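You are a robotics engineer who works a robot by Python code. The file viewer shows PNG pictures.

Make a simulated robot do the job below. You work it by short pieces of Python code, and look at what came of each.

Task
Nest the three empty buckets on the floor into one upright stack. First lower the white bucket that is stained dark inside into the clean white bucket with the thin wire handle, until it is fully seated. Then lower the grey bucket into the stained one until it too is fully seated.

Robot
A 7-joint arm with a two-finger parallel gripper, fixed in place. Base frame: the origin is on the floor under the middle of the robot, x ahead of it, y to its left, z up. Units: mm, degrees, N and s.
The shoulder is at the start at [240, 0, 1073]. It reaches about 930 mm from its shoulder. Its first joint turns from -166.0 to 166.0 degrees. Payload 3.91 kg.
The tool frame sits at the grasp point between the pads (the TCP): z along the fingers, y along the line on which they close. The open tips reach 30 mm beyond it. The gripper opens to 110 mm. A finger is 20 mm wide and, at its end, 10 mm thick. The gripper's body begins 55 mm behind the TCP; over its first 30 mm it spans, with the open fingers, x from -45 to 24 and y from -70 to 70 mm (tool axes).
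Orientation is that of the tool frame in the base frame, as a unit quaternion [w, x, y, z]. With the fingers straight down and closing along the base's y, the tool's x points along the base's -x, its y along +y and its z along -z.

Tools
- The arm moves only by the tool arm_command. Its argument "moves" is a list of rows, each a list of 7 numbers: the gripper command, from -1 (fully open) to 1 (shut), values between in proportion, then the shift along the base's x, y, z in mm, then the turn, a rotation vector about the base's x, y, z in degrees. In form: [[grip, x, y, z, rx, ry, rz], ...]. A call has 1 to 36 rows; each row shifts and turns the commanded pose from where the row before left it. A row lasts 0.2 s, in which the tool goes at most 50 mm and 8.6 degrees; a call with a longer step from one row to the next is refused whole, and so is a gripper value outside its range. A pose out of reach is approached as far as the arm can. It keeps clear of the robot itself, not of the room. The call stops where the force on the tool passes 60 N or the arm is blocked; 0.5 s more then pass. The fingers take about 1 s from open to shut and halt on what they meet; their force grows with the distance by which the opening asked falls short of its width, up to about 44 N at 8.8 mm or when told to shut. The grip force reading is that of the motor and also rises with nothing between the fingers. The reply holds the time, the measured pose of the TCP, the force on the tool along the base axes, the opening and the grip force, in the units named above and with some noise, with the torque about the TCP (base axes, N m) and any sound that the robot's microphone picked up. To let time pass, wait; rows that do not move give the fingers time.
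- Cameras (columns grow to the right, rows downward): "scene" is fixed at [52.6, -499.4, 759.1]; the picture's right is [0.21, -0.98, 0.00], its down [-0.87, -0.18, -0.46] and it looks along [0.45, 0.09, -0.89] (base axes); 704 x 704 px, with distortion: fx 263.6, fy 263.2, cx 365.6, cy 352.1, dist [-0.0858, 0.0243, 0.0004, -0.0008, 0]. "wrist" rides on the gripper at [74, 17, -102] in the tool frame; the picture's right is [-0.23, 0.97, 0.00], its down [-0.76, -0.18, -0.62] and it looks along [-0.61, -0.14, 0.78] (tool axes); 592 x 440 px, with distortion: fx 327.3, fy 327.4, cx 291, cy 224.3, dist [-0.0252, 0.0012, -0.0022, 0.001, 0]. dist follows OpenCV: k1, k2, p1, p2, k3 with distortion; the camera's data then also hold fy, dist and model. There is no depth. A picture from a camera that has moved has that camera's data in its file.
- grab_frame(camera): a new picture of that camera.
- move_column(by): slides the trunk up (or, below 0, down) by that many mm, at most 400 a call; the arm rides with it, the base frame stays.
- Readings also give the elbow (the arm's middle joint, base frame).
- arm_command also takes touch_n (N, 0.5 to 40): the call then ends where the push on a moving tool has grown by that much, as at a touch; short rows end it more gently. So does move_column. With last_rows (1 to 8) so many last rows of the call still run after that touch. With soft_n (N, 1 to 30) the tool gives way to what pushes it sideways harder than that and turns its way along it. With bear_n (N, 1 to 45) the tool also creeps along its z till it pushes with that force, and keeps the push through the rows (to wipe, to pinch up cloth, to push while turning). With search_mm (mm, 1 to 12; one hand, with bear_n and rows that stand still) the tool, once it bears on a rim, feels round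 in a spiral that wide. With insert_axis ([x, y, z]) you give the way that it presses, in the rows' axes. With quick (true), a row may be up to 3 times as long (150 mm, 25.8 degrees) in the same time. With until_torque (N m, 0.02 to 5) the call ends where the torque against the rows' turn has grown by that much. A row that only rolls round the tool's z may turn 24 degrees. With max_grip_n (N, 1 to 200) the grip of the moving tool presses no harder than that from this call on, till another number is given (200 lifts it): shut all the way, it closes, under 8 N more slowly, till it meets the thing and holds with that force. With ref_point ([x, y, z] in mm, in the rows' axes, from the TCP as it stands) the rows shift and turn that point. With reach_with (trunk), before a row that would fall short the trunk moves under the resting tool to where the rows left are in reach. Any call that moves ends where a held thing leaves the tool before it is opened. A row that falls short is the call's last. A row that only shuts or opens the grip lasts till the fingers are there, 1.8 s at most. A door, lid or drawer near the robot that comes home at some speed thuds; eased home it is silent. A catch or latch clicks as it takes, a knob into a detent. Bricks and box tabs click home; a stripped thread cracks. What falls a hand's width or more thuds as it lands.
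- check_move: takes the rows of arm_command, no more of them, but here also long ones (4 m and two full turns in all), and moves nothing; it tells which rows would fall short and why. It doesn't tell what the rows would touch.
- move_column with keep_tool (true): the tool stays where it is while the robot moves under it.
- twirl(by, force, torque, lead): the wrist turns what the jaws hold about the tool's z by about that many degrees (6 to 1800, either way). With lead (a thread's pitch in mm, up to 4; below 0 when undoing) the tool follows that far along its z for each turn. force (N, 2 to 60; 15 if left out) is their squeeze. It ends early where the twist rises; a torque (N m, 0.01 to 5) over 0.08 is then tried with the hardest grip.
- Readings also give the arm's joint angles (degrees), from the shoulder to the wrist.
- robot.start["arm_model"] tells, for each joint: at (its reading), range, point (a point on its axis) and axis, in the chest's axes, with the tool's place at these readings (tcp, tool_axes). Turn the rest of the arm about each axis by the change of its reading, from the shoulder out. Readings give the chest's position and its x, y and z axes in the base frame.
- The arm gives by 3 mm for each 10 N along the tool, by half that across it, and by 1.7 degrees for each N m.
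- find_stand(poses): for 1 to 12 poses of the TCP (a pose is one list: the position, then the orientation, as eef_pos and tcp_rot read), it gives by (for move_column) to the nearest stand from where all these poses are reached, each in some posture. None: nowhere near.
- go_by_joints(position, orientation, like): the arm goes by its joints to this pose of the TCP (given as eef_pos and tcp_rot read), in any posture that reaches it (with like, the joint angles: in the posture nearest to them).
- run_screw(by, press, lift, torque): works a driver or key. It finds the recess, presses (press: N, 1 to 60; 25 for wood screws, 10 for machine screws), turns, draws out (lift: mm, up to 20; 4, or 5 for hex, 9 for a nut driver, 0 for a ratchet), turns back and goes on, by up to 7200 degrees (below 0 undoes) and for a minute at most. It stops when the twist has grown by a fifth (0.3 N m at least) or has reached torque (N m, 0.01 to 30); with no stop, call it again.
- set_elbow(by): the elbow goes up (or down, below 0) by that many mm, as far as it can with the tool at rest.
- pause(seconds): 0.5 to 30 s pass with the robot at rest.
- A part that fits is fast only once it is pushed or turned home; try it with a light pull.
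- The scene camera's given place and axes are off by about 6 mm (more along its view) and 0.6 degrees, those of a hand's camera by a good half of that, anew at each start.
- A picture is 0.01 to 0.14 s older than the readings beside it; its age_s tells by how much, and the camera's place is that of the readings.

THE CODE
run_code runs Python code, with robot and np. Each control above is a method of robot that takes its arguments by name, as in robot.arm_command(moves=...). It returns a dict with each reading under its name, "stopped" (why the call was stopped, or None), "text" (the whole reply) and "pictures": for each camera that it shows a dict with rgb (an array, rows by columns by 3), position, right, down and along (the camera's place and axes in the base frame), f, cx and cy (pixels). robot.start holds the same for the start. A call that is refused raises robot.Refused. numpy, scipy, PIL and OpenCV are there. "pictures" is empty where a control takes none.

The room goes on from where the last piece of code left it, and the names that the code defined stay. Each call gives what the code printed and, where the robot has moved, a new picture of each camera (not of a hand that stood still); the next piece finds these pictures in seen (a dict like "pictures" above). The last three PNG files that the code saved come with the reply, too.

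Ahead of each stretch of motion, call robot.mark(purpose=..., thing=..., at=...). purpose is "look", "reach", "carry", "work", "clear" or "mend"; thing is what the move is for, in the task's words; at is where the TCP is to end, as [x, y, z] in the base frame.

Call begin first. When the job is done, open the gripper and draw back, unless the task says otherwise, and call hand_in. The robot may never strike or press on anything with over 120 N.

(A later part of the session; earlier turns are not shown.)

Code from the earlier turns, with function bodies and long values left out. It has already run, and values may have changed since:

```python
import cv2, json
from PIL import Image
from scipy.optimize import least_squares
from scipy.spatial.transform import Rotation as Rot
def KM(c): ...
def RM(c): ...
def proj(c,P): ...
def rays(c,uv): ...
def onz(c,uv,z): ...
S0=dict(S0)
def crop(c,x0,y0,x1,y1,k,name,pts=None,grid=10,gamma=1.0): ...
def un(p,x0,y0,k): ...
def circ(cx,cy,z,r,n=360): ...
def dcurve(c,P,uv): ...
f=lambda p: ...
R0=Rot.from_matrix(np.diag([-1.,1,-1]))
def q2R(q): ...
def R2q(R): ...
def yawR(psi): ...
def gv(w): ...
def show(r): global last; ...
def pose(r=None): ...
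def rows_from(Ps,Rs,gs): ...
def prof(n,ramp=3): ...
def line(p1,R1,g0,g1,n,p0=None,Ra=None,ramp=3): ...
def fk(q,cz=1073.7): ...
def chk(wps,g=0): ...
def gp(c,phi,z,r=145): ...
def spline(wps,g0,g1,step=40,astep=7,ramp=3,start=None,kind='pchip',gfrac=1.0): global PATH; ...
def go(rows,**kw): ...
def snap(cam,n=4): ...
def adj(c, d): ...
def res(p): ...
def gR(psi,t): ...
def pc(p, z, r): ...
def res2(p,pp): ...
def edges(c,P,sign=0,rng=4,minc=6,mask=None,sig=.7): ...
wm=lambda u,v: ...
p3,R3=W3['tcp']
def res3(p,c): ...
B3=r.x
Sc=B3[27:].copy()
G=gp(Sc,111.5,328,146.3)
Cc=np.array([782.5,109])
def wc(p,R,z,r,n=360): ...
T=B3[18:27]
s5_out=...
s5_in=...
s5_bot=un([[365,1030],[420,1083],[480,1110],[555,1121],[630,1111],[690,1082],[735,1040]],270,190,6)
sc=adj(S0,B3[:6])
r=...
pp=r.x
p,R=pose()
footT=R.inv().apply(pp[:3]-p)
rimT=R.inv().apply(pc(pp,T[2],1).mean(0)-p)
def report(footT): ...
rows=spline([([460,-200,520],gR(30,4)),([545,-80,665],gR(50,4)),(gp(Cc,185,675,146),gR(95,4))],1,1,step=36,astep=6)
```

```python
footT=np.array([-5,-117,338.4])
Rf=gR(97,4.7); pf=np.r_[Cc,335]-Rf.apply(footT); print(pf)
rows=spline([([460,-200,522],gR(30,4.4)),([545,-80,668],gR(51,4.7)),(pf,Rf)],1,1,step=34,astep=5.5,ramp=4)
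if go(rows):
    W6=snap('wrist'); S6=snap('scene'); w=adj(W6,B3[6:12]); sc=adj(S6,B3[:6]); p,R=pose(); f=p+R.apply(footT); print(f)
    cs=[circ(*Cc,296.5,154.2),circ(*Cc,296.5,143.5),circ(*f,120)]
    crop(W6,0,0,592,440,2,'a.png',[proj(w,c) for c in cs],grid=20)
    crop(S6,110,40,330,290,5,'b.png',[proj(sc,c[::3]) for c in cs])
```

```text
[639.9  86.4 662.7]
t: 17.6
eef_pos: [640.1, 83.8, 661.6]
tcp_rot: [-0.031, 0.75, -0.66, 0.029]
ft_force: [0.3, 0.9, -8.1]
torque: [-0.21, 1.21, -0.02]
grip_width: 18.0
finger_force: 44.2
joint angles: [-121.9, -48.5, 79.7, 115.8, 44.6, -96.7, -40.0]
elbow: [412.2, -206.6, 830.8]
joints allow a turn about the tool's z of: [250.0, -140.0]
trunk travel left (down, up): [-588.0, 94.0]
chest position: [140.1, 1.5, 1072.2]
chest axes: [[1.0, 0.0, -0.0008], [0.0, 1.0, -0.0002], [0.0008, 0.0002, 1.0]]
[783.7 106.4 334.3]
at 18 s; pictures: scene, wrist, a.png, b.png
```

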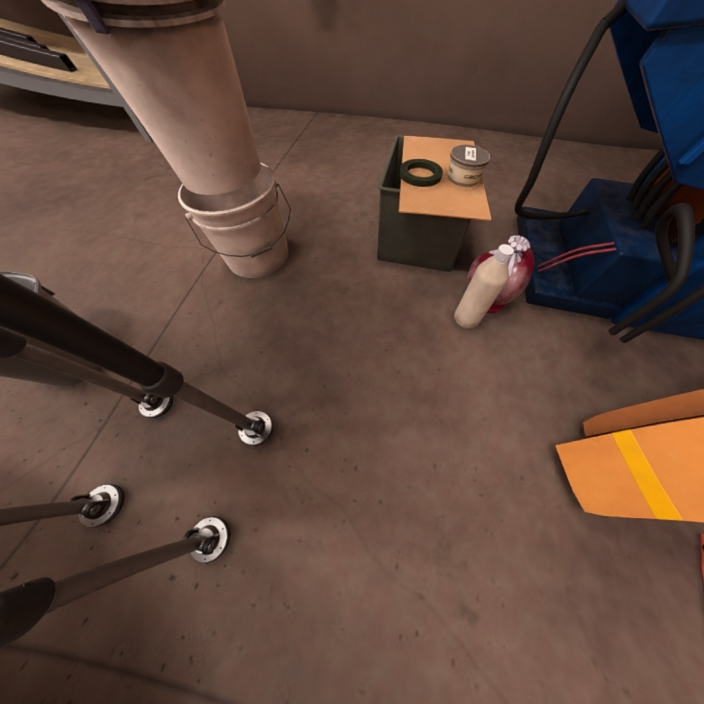

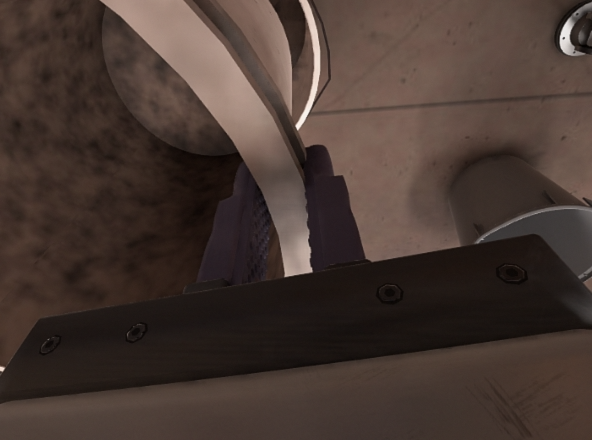

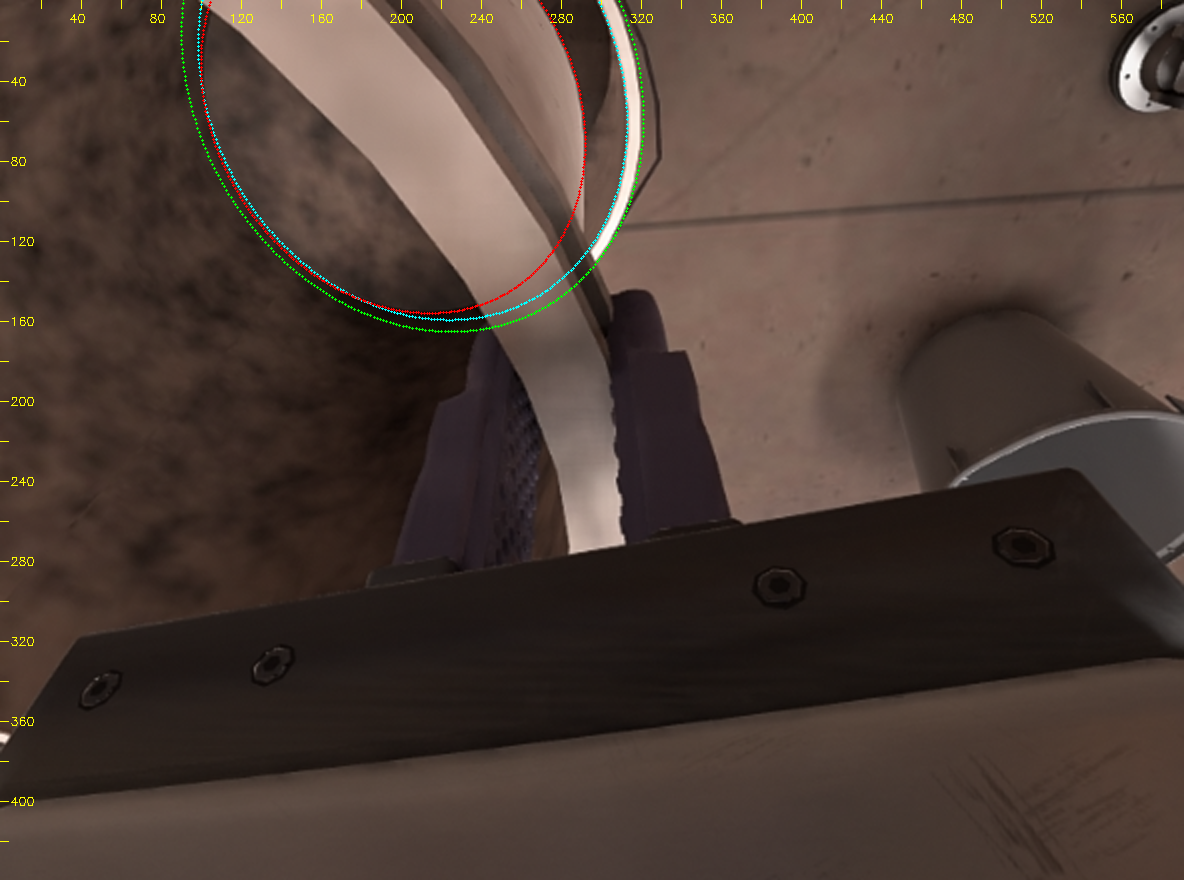

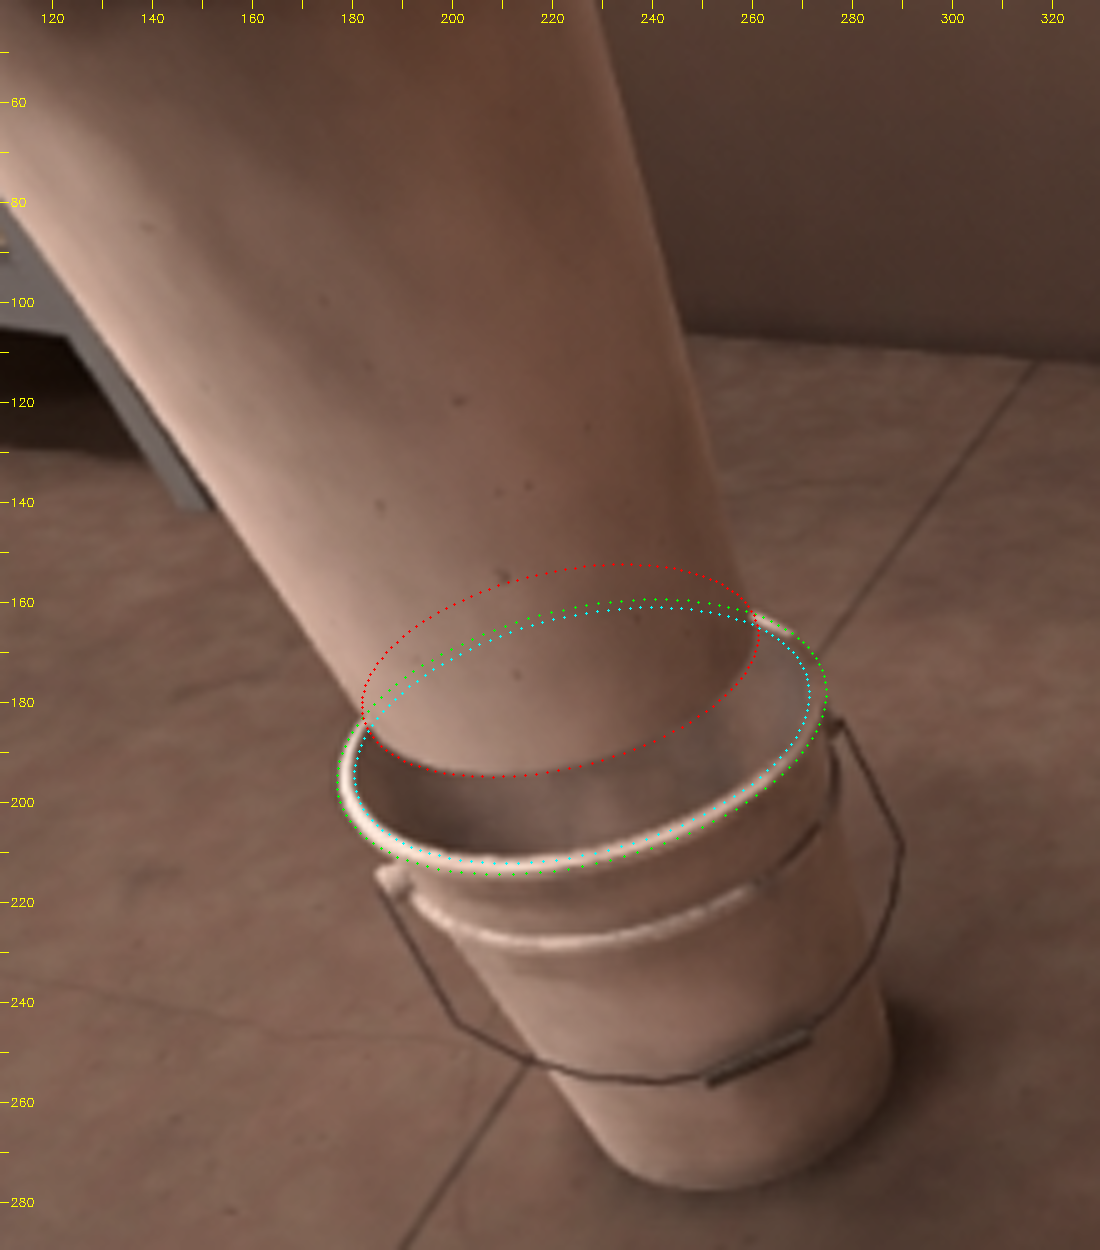

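```python
Cc=np.array([783.3,109])
pf=np.r_[Cc,60]-Rf.apply(footT)
rows=line(pf,Rf,1,1,14,ramp=3.5)
if go(rows):
    W7=snap('wrist'); S7=snap('scene'); w=adj(W7,B3[6:12]); sc=adj(S7,B3[:6]); p,R=pose(); f=p+R.apply(footT); print(f, p+R.apply(rimT))
    cs=[circ(*Cc,296.5,154.2),circ(*Cc,296.5,143.5),circ(*(p+R.apply(rimT)),154)]
    crop(W7,0,0,592,440,2,'a.png',[proj(w,c) for c in cs],grid=20)
    crop(S7,140,100,310,290,6,'b.png',[proj(sc,c[::3]) for c in cs])
```

```text
t: 20.9
eef_pos: [639.5, 87.2, 389.1]
tcp_rot: [-0.035, 0.75, -0.66, 0.025]
ft_force: [-0.6, 0.4, -7.7]
torque: [-0.11, 1.16, 0.01]
grip_width: 18.0
finger_force: 44.3
joint angles: [-129.3, -35.1, 69.4, 73.7, 33.3, -60.9, -49.2]
elbow: [390.8, -131.2, 772.8]
joints allow a turn about the tool's z of: [250.0, -160.0]
trunk travel left (down, up): [-588.0, 94.0]
chest position: [139.9, -0.7, 1074.5]
chest axes: [[1.0, 0.0, -0.0007], [0.0, 1.0, -0.0001], [0.0007, 0.0001, 1.0]]
[782.8 113.5  62. ] [781.8 110.2 389. ]
at 21 s; pictures: scene, wrist, a.png, b.png
```

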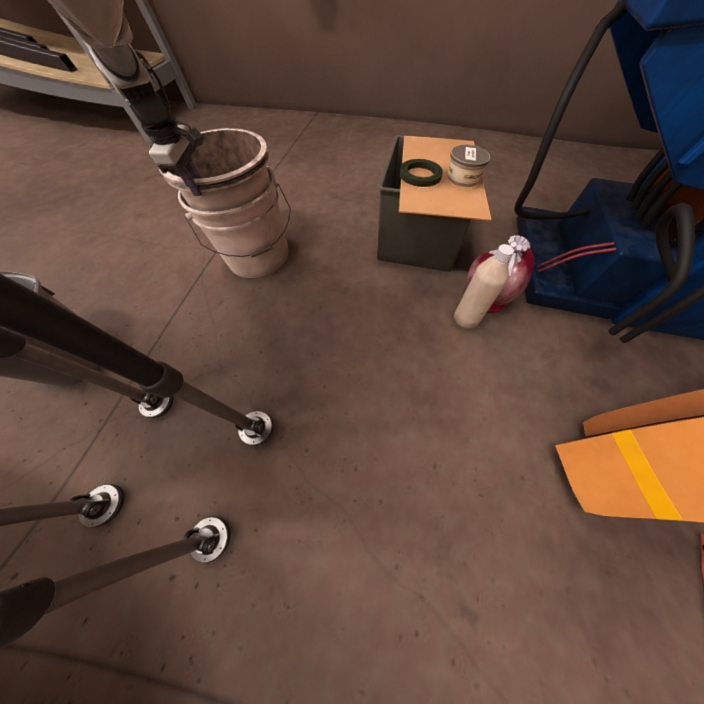

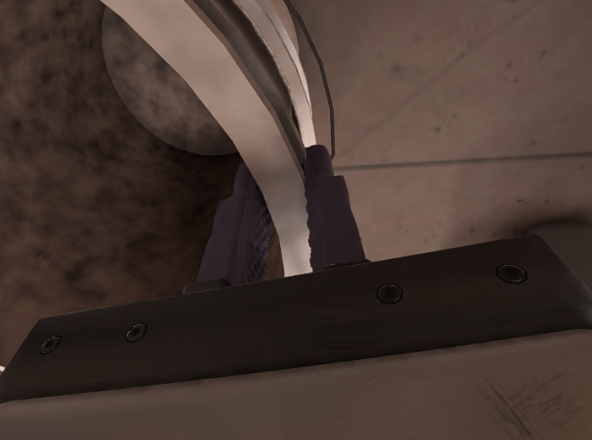

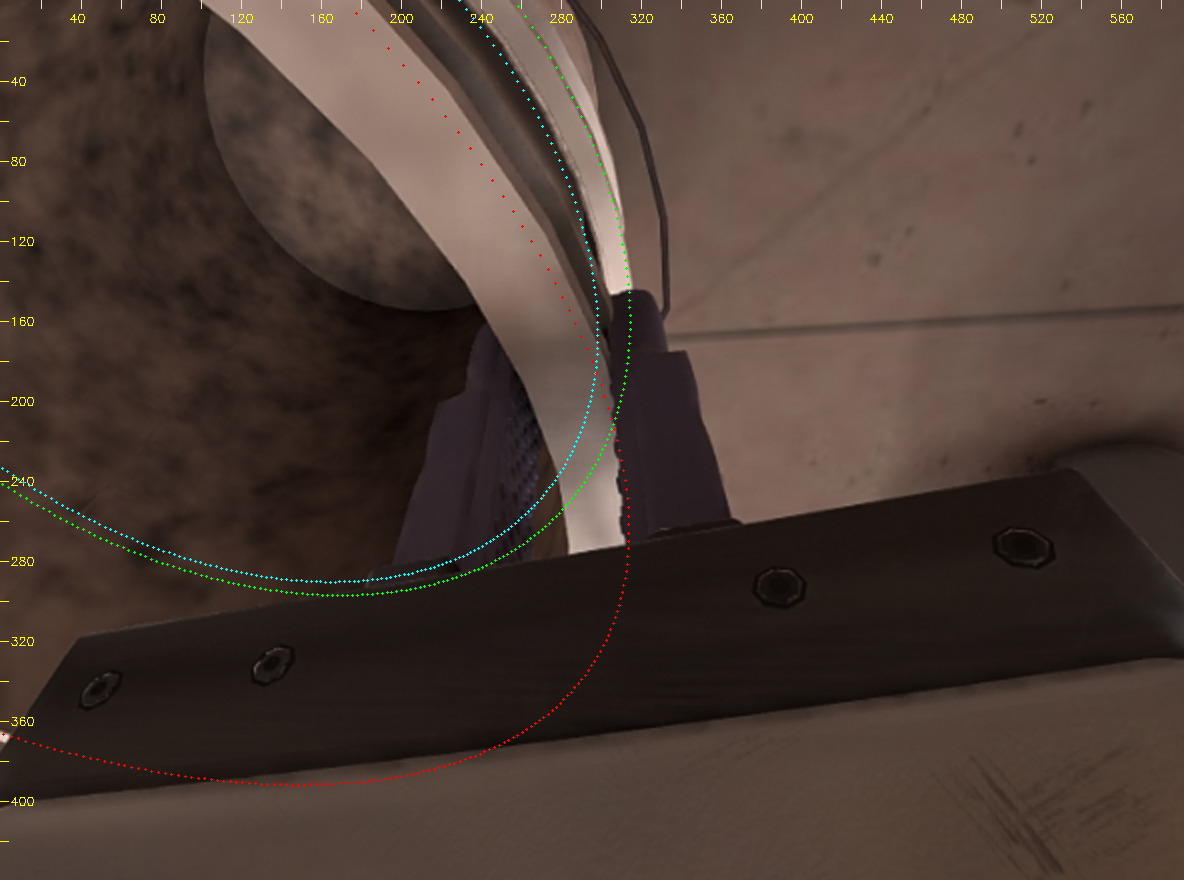

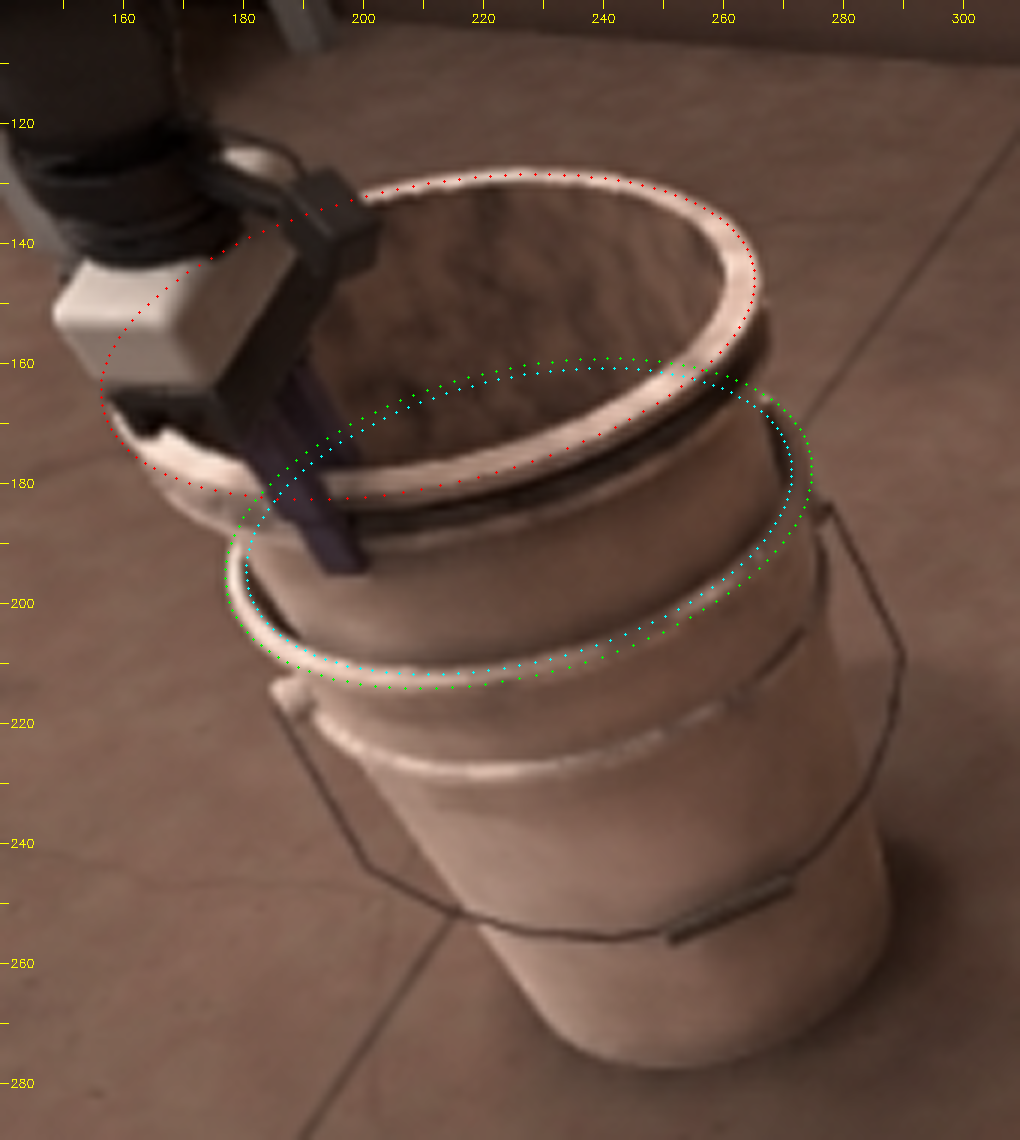

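```python
pf=np.r_[Cc,0]-Rf.apply(footT); print(pf)
rows=line(pf,Rf,1,1,13,ramp=1)
go(rows,touch_n=9)
W8=snap('wrist'); S8=snap('scene'); w=adj(W8,B3[6:12]); sc=adj(S8,B3[:6]); p,R=pose(); f=p+R.apply(footT); print(f, p+R.apply(rimT))
cs=[circ(*Cc,296.5,154.2),circ(*Cc,296.5,143.5),circ(*(p+R.apply(rimT)),154)]
crop(S8,140,100,310,290,6,'b.png',[proj(sc,c[::5]) for c in cs])
```

```text
[640.7  86.4 327.7]
t: 24.5
eef_pos: [639.7, 87.2, 332.2]
tcp_rot: [-0.036, 0.749, -0.66, 0.029]
ft_force: [1.8, 2.6, -6.4]
torque: [-0.19, 1.02, 0.28]
grip_width: 18.0
finger_force: 44.3
joint angles: [-139.6, -31.7, 75.2, 57.8, 34.3, -51.2, -52.1]
elbow: [399.0, -90.2, 766.4]
joints allow a turn about the tool's z of: [250.0, -150.0]
trunk travel left (down, up): [-590.0, 93.0]
chest position: [139.7, -0.7, 1074.5]
chest axes: [[1.0, 0.0, -0.0005], [0.0, 1.0, -0.0002], [0.0005, 0.0002, 1.0]]
stopped in row 13: the force on the tool changed by as much as was asked; the commanded pose now lies on the row's line, as far along as the tool got
[785.5 112.1   6.1] [782.  109.9 333. ]
at 25 s; pictures: scene, wrist, b.png
```

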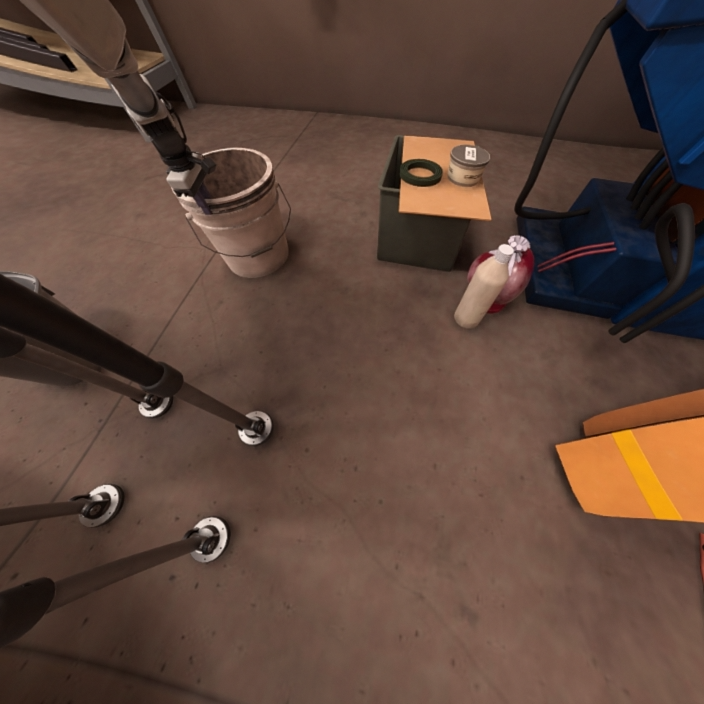

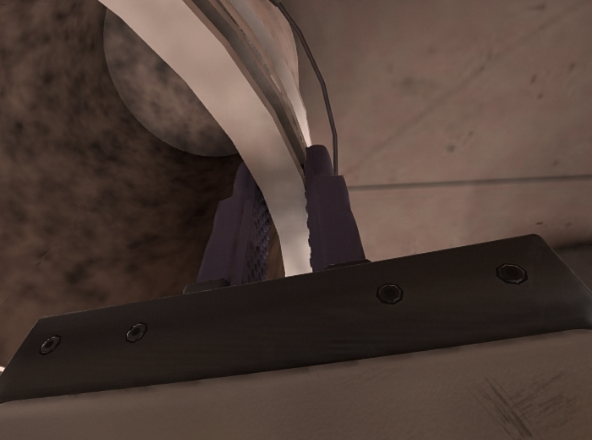

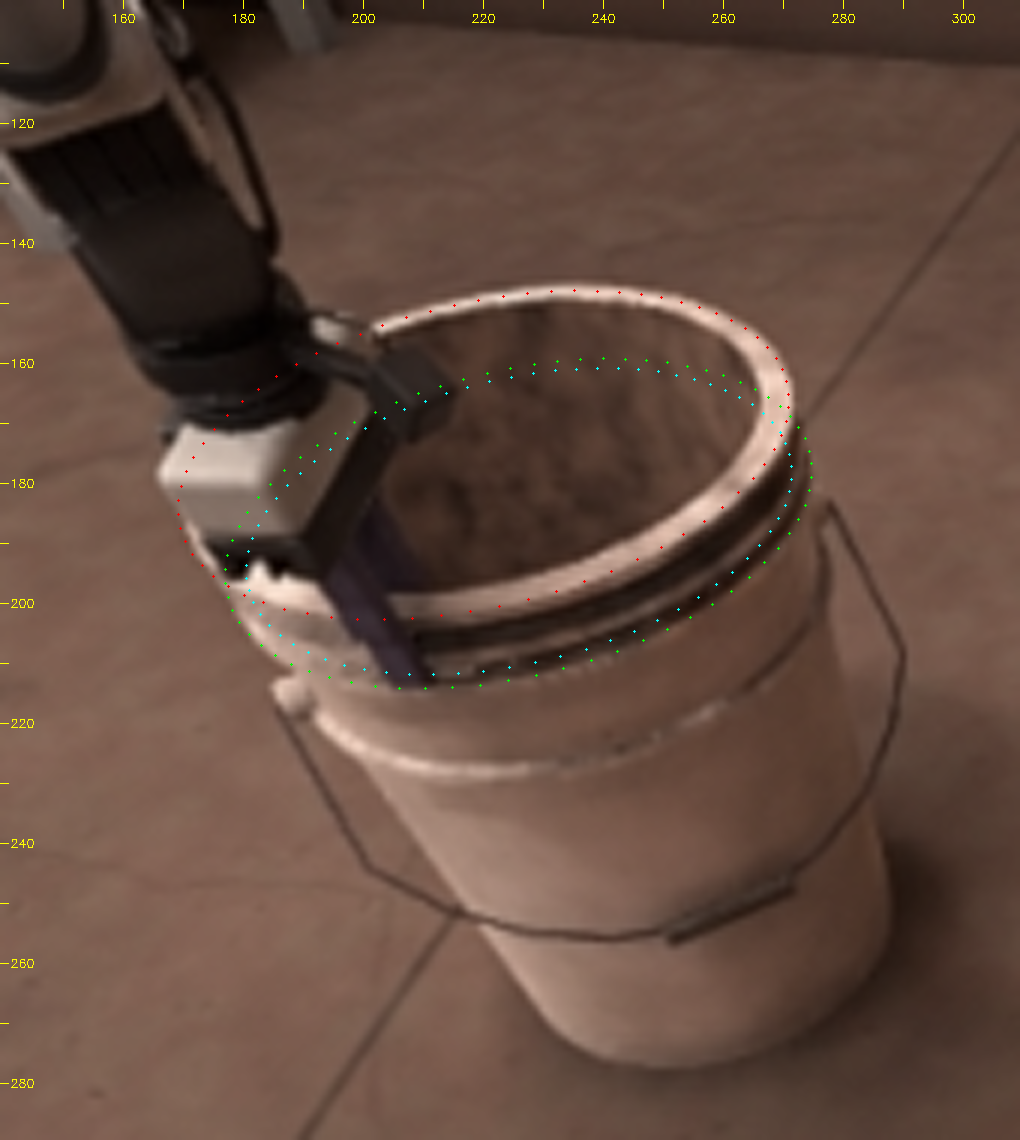

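```python
p,R=pose()
robot.mark(purpose='work',thing='white bucket that is stained dark inside',at=[float(x) for x in p+[0,0,-2]])
go([[1,0.3,0.5,-3.5,0,0,0],[1,0,0,0,0,0,0],[1,0,0,0,0,0,0]])
crop(W6,430,140,592,300,8,'a.png',gamma=.6)
crop(S0,0,255,130,400,9,'b.png',gamma=.55)
```

```text
t: 25.2
eef_pos: [640.4, 88.0, 331.9]
tcp_rot: [-0.035, 0.748, -0.662, 0.028]
ft_force: [0.0, 2.3, 0.3]
mean force: [-0.48, 2.29, 0.45]
torque: [-0.25, 1.12, 0.12]
grip_width: 18.0
finger_force: 44.0
joint angles: [-140.3, -31.7, 75.8, 57.2, 34.7, -51.1, -52.1]
elbow: [401.4, -91.6, 765.6]
joints allow a turn about the tool's z of: [250.0, -140.0]
trunk travel left (down, up): [-590.0, 93.0]
chest position: [139.4, -0.8, 1074.7]
chest axes: [[1.0, 0.0, -0.0001], [0.0, 1.0, 0.0], [0.0001, 0.0, 1.0]]
at 25 s; pictures: scene, wrist, a.png, b.png
```

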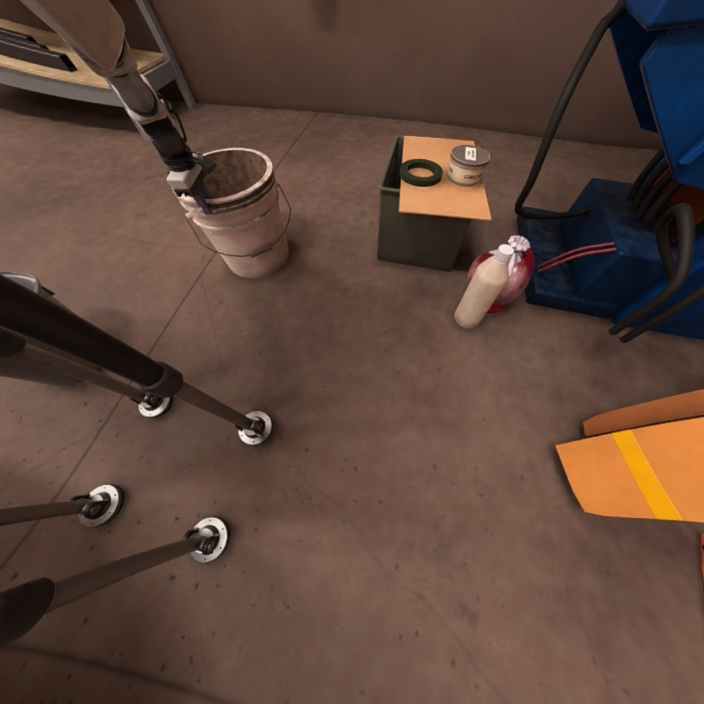

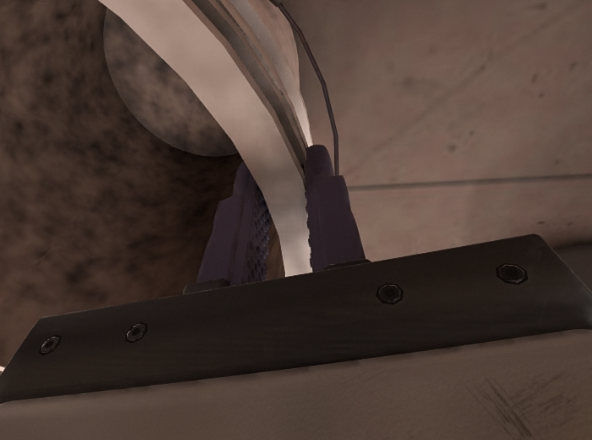

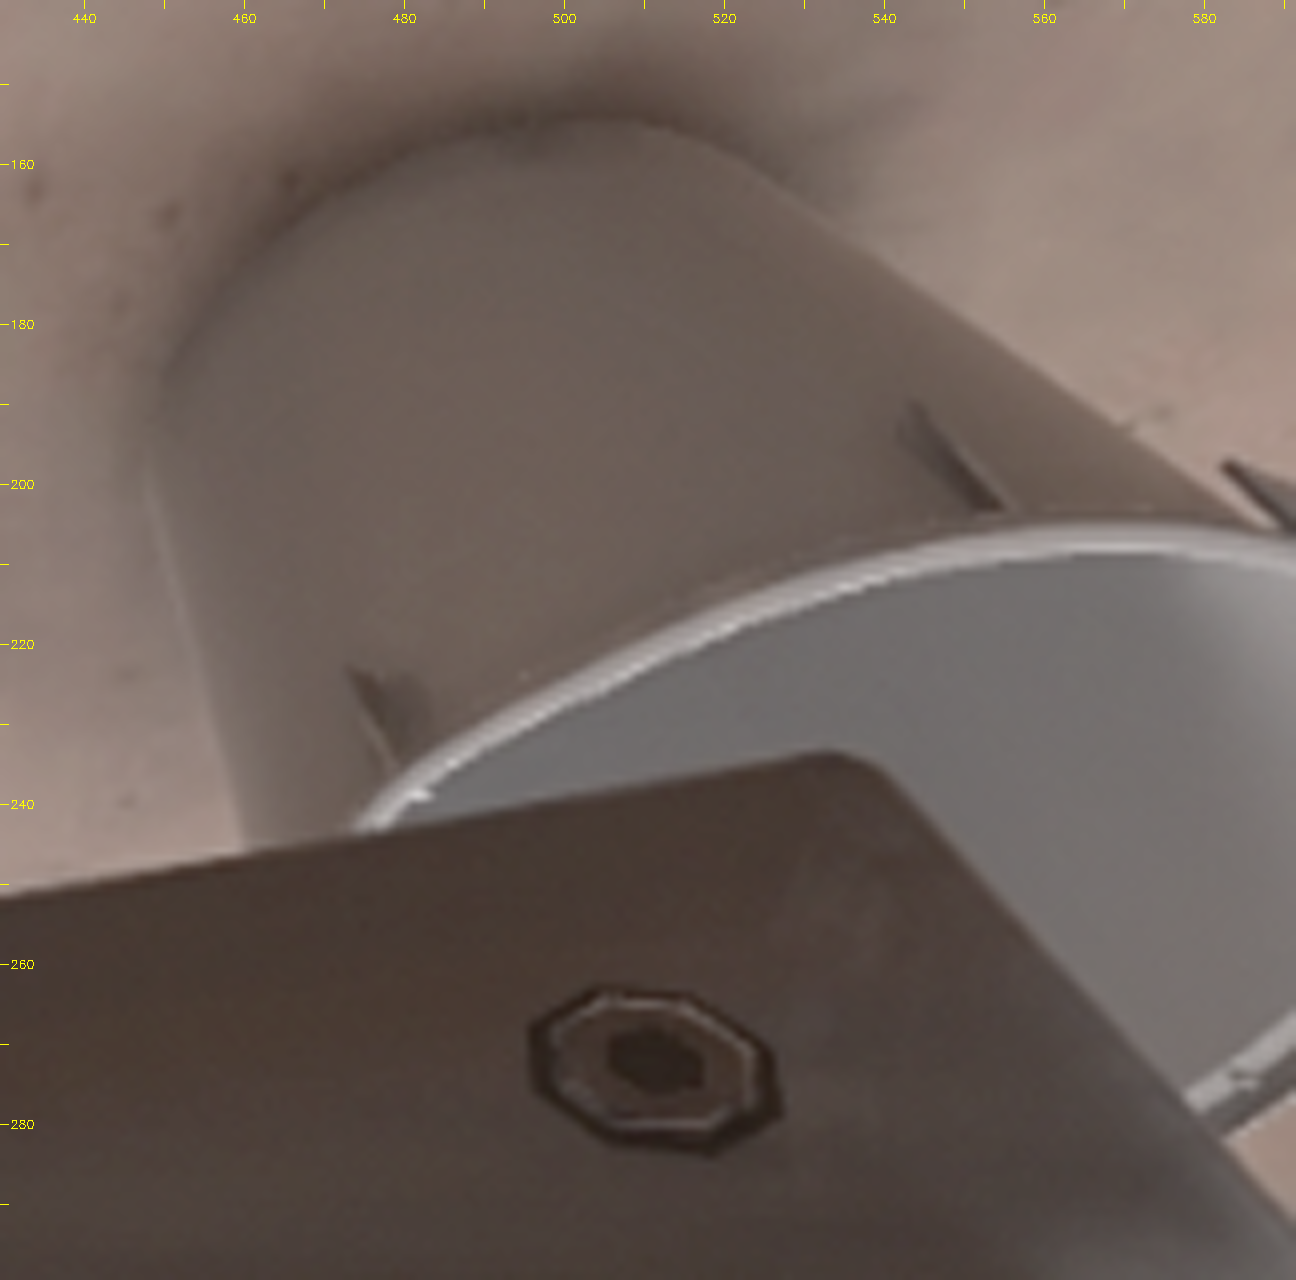

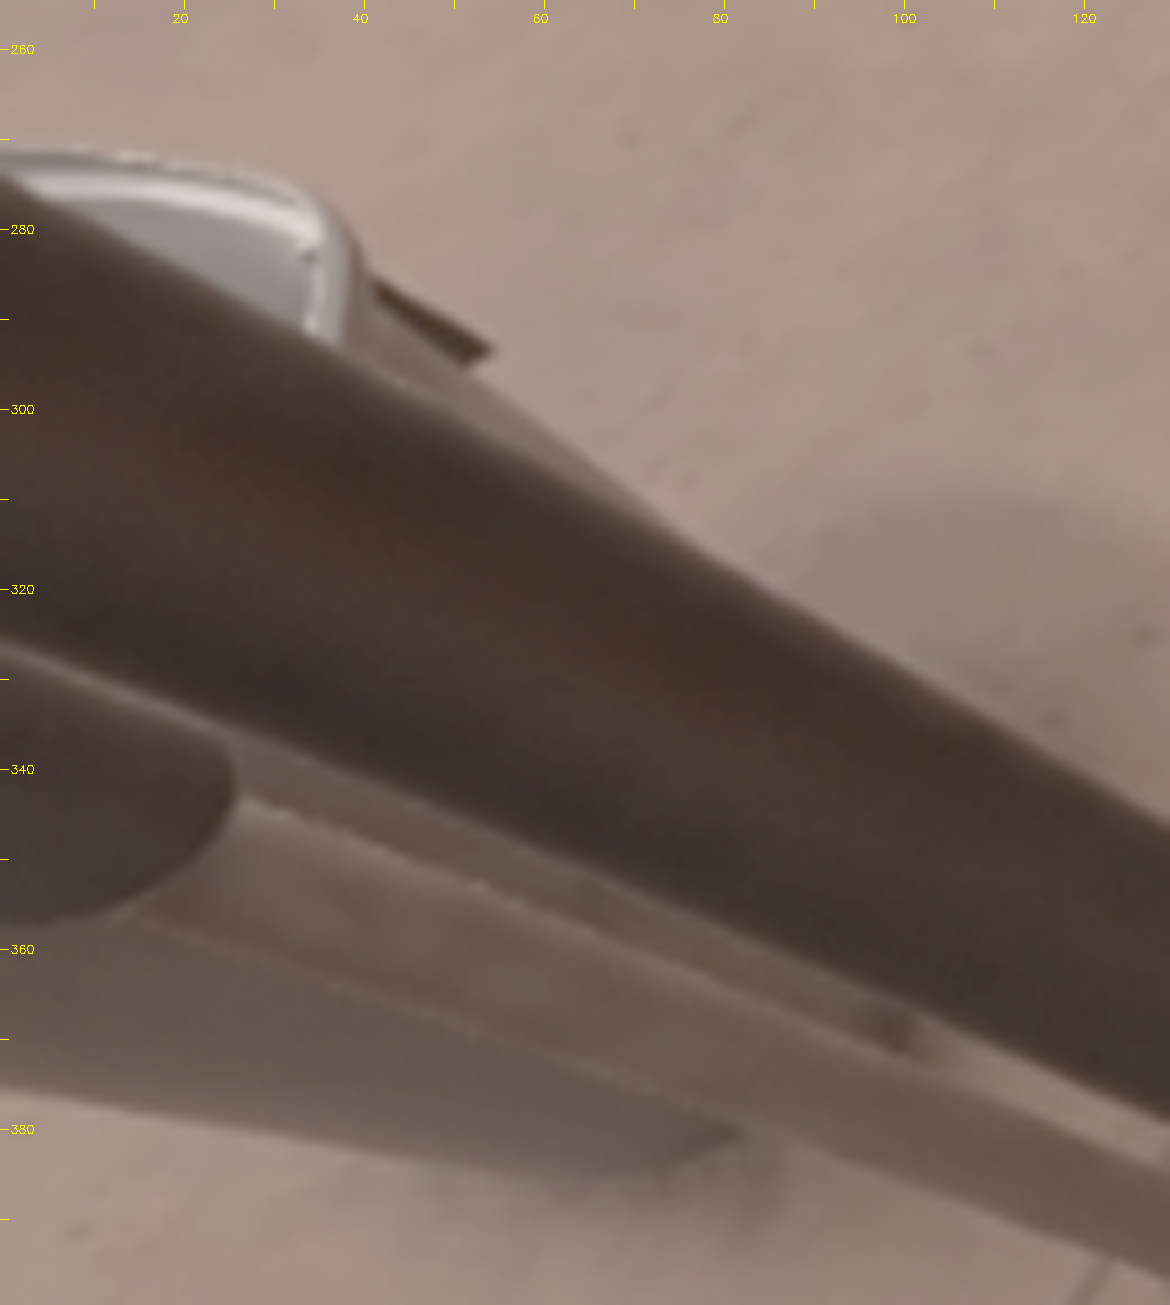

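```python
W9=snap('wrist'); S9=snap('scene')
p,R=pose()
robot.mark(purpose='clear',thing='white bucket that is stained dark inside',at=[float(x) for x in p+[-6,0,70]])
go([[gv(48),0,0,0,0,0,0]])
W10=snap('wrist'); S10=snap('scene')
g_bot=un([[160,385],[220,292],[300,215],[400,156],[500,123],[600,118],[690,134],[750,160]],430,140,8)
g_out=un([[355,822],[440,750],[560,678],[700,612],[850,560],[1000,531],[1120,525],[1280,546]],430,140,8)
g_in=un([[390,824],[470,762],[580,698],[710,637],[860,587],[1000,559],[1120,552],[1280,570]],430,140,8)
g_far=un([[1228,1136],[1290,1093]],430,140,8)
gs_out=un([[10,147],[120,152],[220,168],[300,192],[340,235],[350,290]],0,255,9)
gs_bot=un([[680,1165],[745,1135],[915,1040]],0,255,9)
w=adj(W6,B3[6:12]); sc=adj(S0,B3[:6])
r=least_squares(lambda p:np.r_[dcurve(w,circ(p[0],p[1],0,p[4]),g_bot),dcurve(w,circ(*p[:4]),g_out),dcurve(w,circ(*p[:3],p[5]),g_in),dcurve(w,circ(*p[:4]),g_far),dcurve(sc,circ(*p[:4]),gs_out)*.5,dcurve(sc,circ(p[0],p[1],0,p[4]),gs_bot)*.3],[200,520,300,140,100,132]); Gy=r.x
print(Gy,r.fun)
crop(W6,430,140,592,300,6,'a.png',[proj(w,circ(*Gy[:4])),proj(w,circ(Gy[0],Gy[1],0,Gy[4]))],gamma=.6)
for uv in un([[355,667],[400,775],[915,403],[1010,510],[1225,463]],430,140,8):
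    d=rays(w,uv)[0]; t=np.arange(300,1200,1.); P=w['position']+t[:,None]*d; rr=np.linalg.norm(P[:,:2]-Gy[:2],axis=1)
    i=np.argmax(rr<Gy[3]+2) if (rr<Gy[3]+2).any() else rr.argmin(); print(P[i],rr[i],np.degrees(np.arctan2(P[i,1]-Gy[1],P[i,0]-Gy[0])))
Image.fromarray(np.hstack([cv2.resize(W['rgb'][0:300,80:380],None,fx=2.3,fy=2.3,interpolation=cv2.INTER_CUBIC) for W in (W9,W10)])).save('b.png')
```

```text
t: 27.1
eef_pos: [638.7, 86.3, 333.8]
tcp_rot: [-0.037, 0.749, -0.66, 0.029]
ft_force: [-0.4, -0.1, -0.4]
mean force: [0.91, 0.71, -2.87]
torque: [0.01, 0.01, 0.0]
grip_width: 47.9
finger_force: 0.0
joint angles: [-139.1, -31.7, 75.0, 58.2, 34.3, -51.2, -52.1]
elbow: [402.4, -93.9, 761.4]
joints allow a turn about the tool's z of: [250.0, -150.0]
trunk travel left (down, up): [-589.0, 93.0]
chest position: [139.1, 0.5, 1074.5]
chest axes: [[1.0, 0.0, 0.0001], [0.0, 1.0, 0.0], [-0.0001, 0.0, 1.0]]
[205.1 549.  256.4 143.9 109.1 135.7] [-1.8 -1.3 -0.3  0.4  0.9  0.6  0.4  0.5  1.4  0.7 -0.3 -0.6 -0.4 -0.4 -0.4 -0.5  1.3  0.4 -0.7 -0.9 -0.8 -0.4 -0.1  0.9 -0.3 -0.3 -0.1 -0.2  0.1
  1.   1.   0.4 -0.1 -0.1  0.9]
[330.4 474.7 215.1] 145.62683969791698 -30.63453093521037
[332.1 477.5 254.1] 145.72392135522625 -29.358331955227957
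[216.4 403.5 209.2] 145.86578783123585 -85.56802819163539
[216.9 403.7 252.6] 145.74793380407442 -85.35434164684149
[151.8 413.4 225.4] 145.66026435108634 -111.47222460177726
at 27 s; pictures: scene, wrist, a.png, b.png
```

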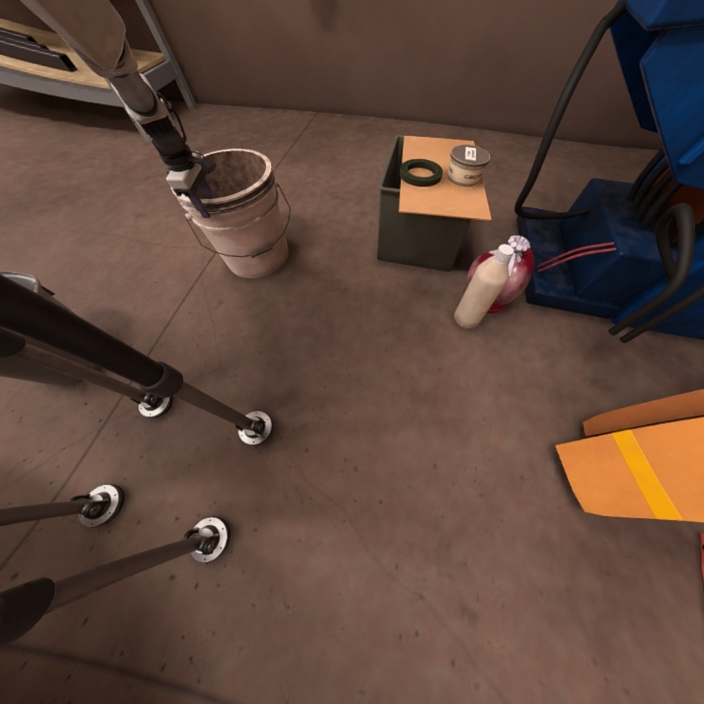

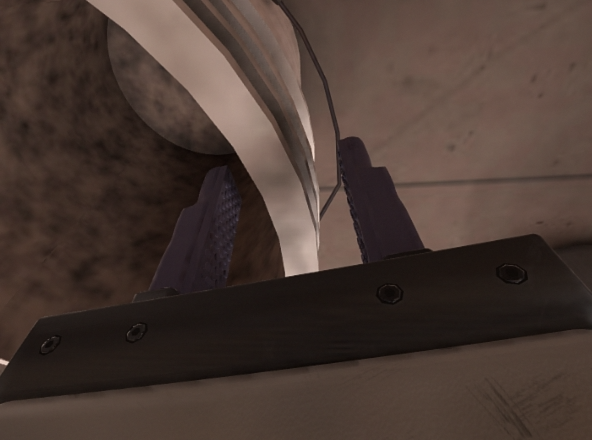

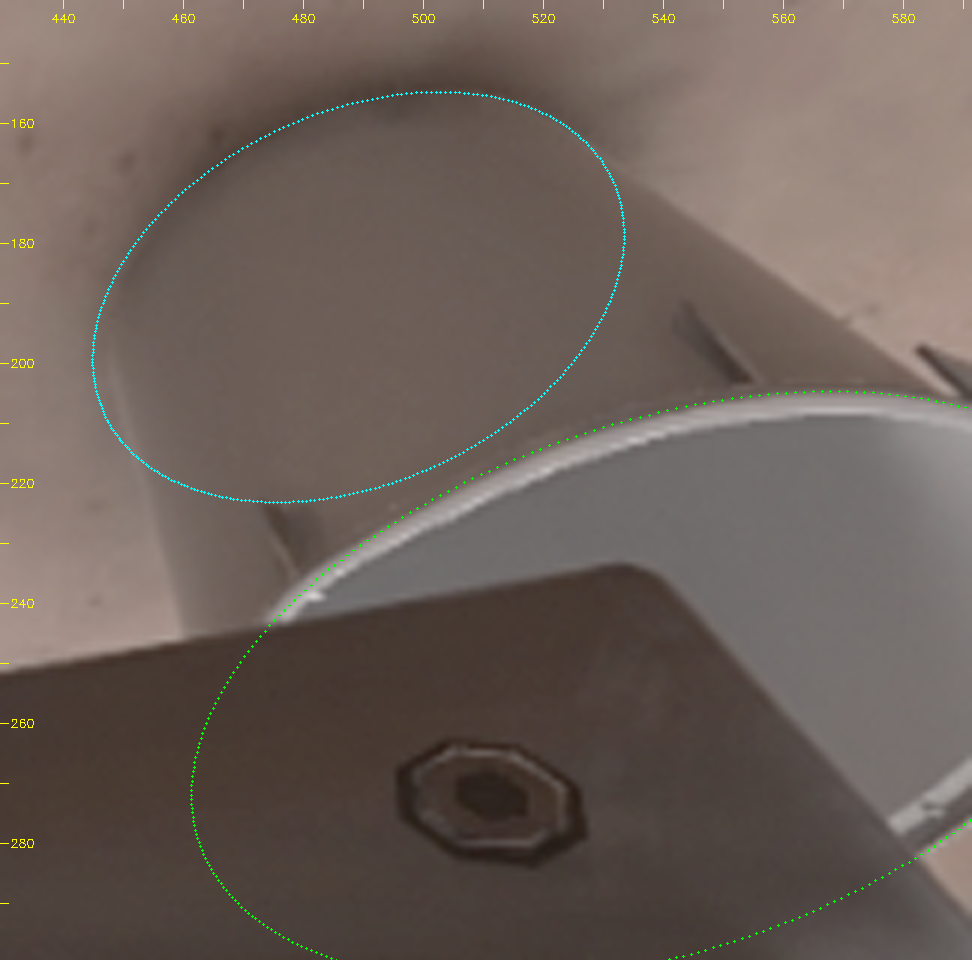

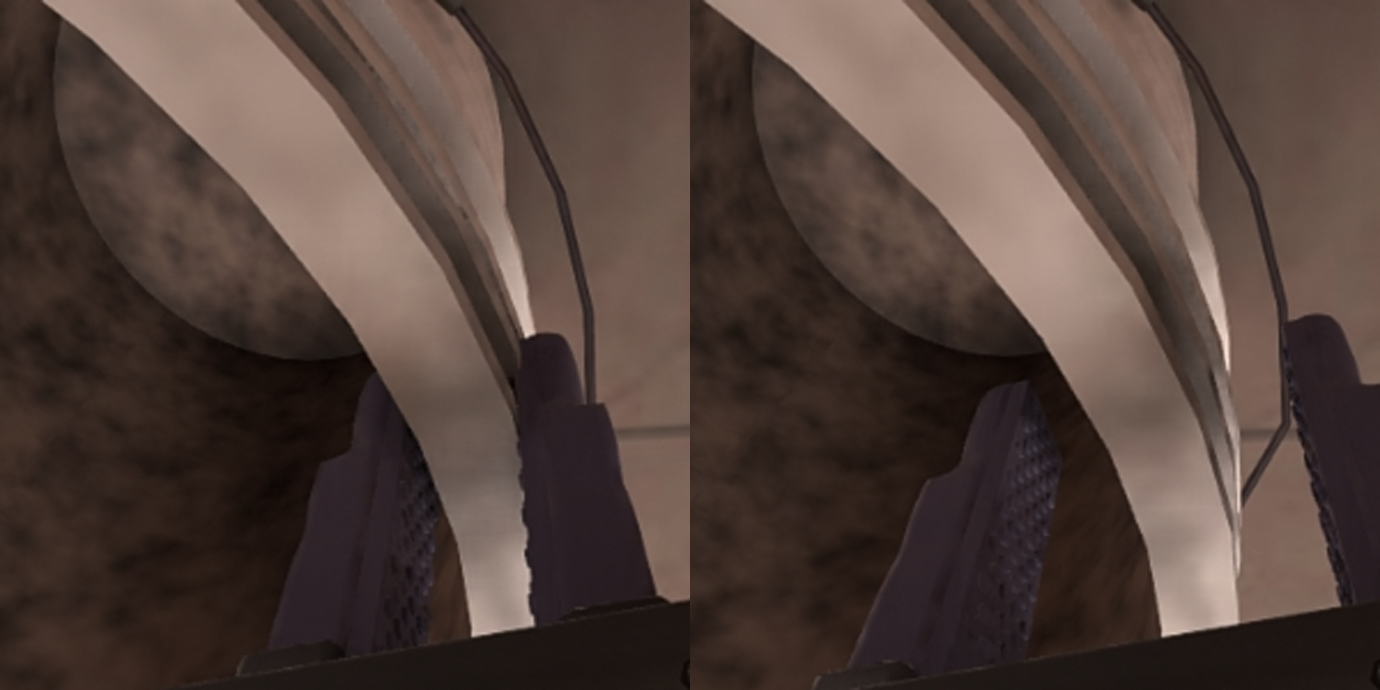

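```python
Gc=Gy[:2].copy(); p,R=pose()
print(chk([(p+[-6,0,60],gR(97,4.7)),([560,160,430],gR(120,4.7)),([440,310,430],gR(160,4.7)),(gp(Gc,-58,400,145),gR(212,6)),(gp(Gc,-58,325,138),gR(212,6)),(gp(Gc,-58,420,138),gR(212,6)),([500,280,680],gR(160,6)),(gp(Cc,187,700,138),gR(97,6)),(gp(Cc,187,450,138),gR(97,6))])['text'])
robot.mark(purpose='reach',thing='grey bucket',at=[float(x) for x in gp(Gc,-58,246,138)])
rows=spline([(p+[-6,0,55],gR(97,4.7)),([575,150,432],gR(118,4.7)),([450,300,432],gR(157,4.7))],gv(48),gv(56),step=42,astep=7.5)
print(PATH)
if go(rows):
    W11=snap('wrist'); S11=snap('scene'); w=adj(W11,B3[6:12]); sc=adj(S11,B3[:6])
    crop(W11,0,0,592,440,2,'a.png',[proj(w,circ(*Gy[:4])),proj(w,circ(Gy[0],Gy[1],0,Gy[4]))],grid=20,gamma=.7)
    crop(S11,155,130,305,290,8,'b.png',[proj(sc,c[::5]) for c in [circ(*Cc,296.5,154.2),circ(*Cc,331,154),circ(*Cc,0,125)]])
```

```text
every row is in reach
[[638.7  86.3 333.8  97.2  -0.3  -5.4]
 [638.5  86.3 342.7  97.2  -0.3  -5.3]
 [637.   86.3 364.4  97.   -0.1  -4.9]
 [629.   88.2 397.4  97.7   0.   -4.7]
 [610.6 107.7 417.7 104.3   0.   -4.7]
 [593.3 128.3 427.7 111.1   0.   -4.7]
 [575.  150.  432.  118.    0.   -4.7]
 [554.6 173.5 432.  124.8   0.   -4.7]
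 [533.6 198.1 432.  131.7   0.   -4.7]
 [512.  224.  432.  138.5   0.   -4.7]
 [489.6 251.  432.  145.4   0.   -4.7]
 [468.9 276.5 432.  151.5   0.   -4.7]
 [455.6 293.1 432.  155.4   0.   -4.7]
 [450.  300.  432.  157.    0.   -4.7]]
t: 30.5
eef_pos: [453.9, 300.8, 427.3]
tcp_rot: [-0.035, 0.978, -0.206, 0.009]
ft_force: [0.4, -0.1, 0.1]
torque: [-0.01, 0.01, -0.02]
grip_width: 56.7
finger_force: 0.0
joint angles: [-148.3, -26.6, 63.5, 88.1, 23.0, -72.7, -74.4]
elbow: [382.0, -50.3, 745.5]
joints allow a turn about the tool's z of: [270.0, -110.0]
trunk travel left (down, up): [-589.0, 93.0]
chest position: [140.3, -0.7, 1074.0]
chest axes: [[1.0, 0.0, 0.0], [0.0, 1.0, 0.0], [0.0, 0.0, 1.0]]
at 31 s; pictures: scene, wrist, a.png, b.png
```

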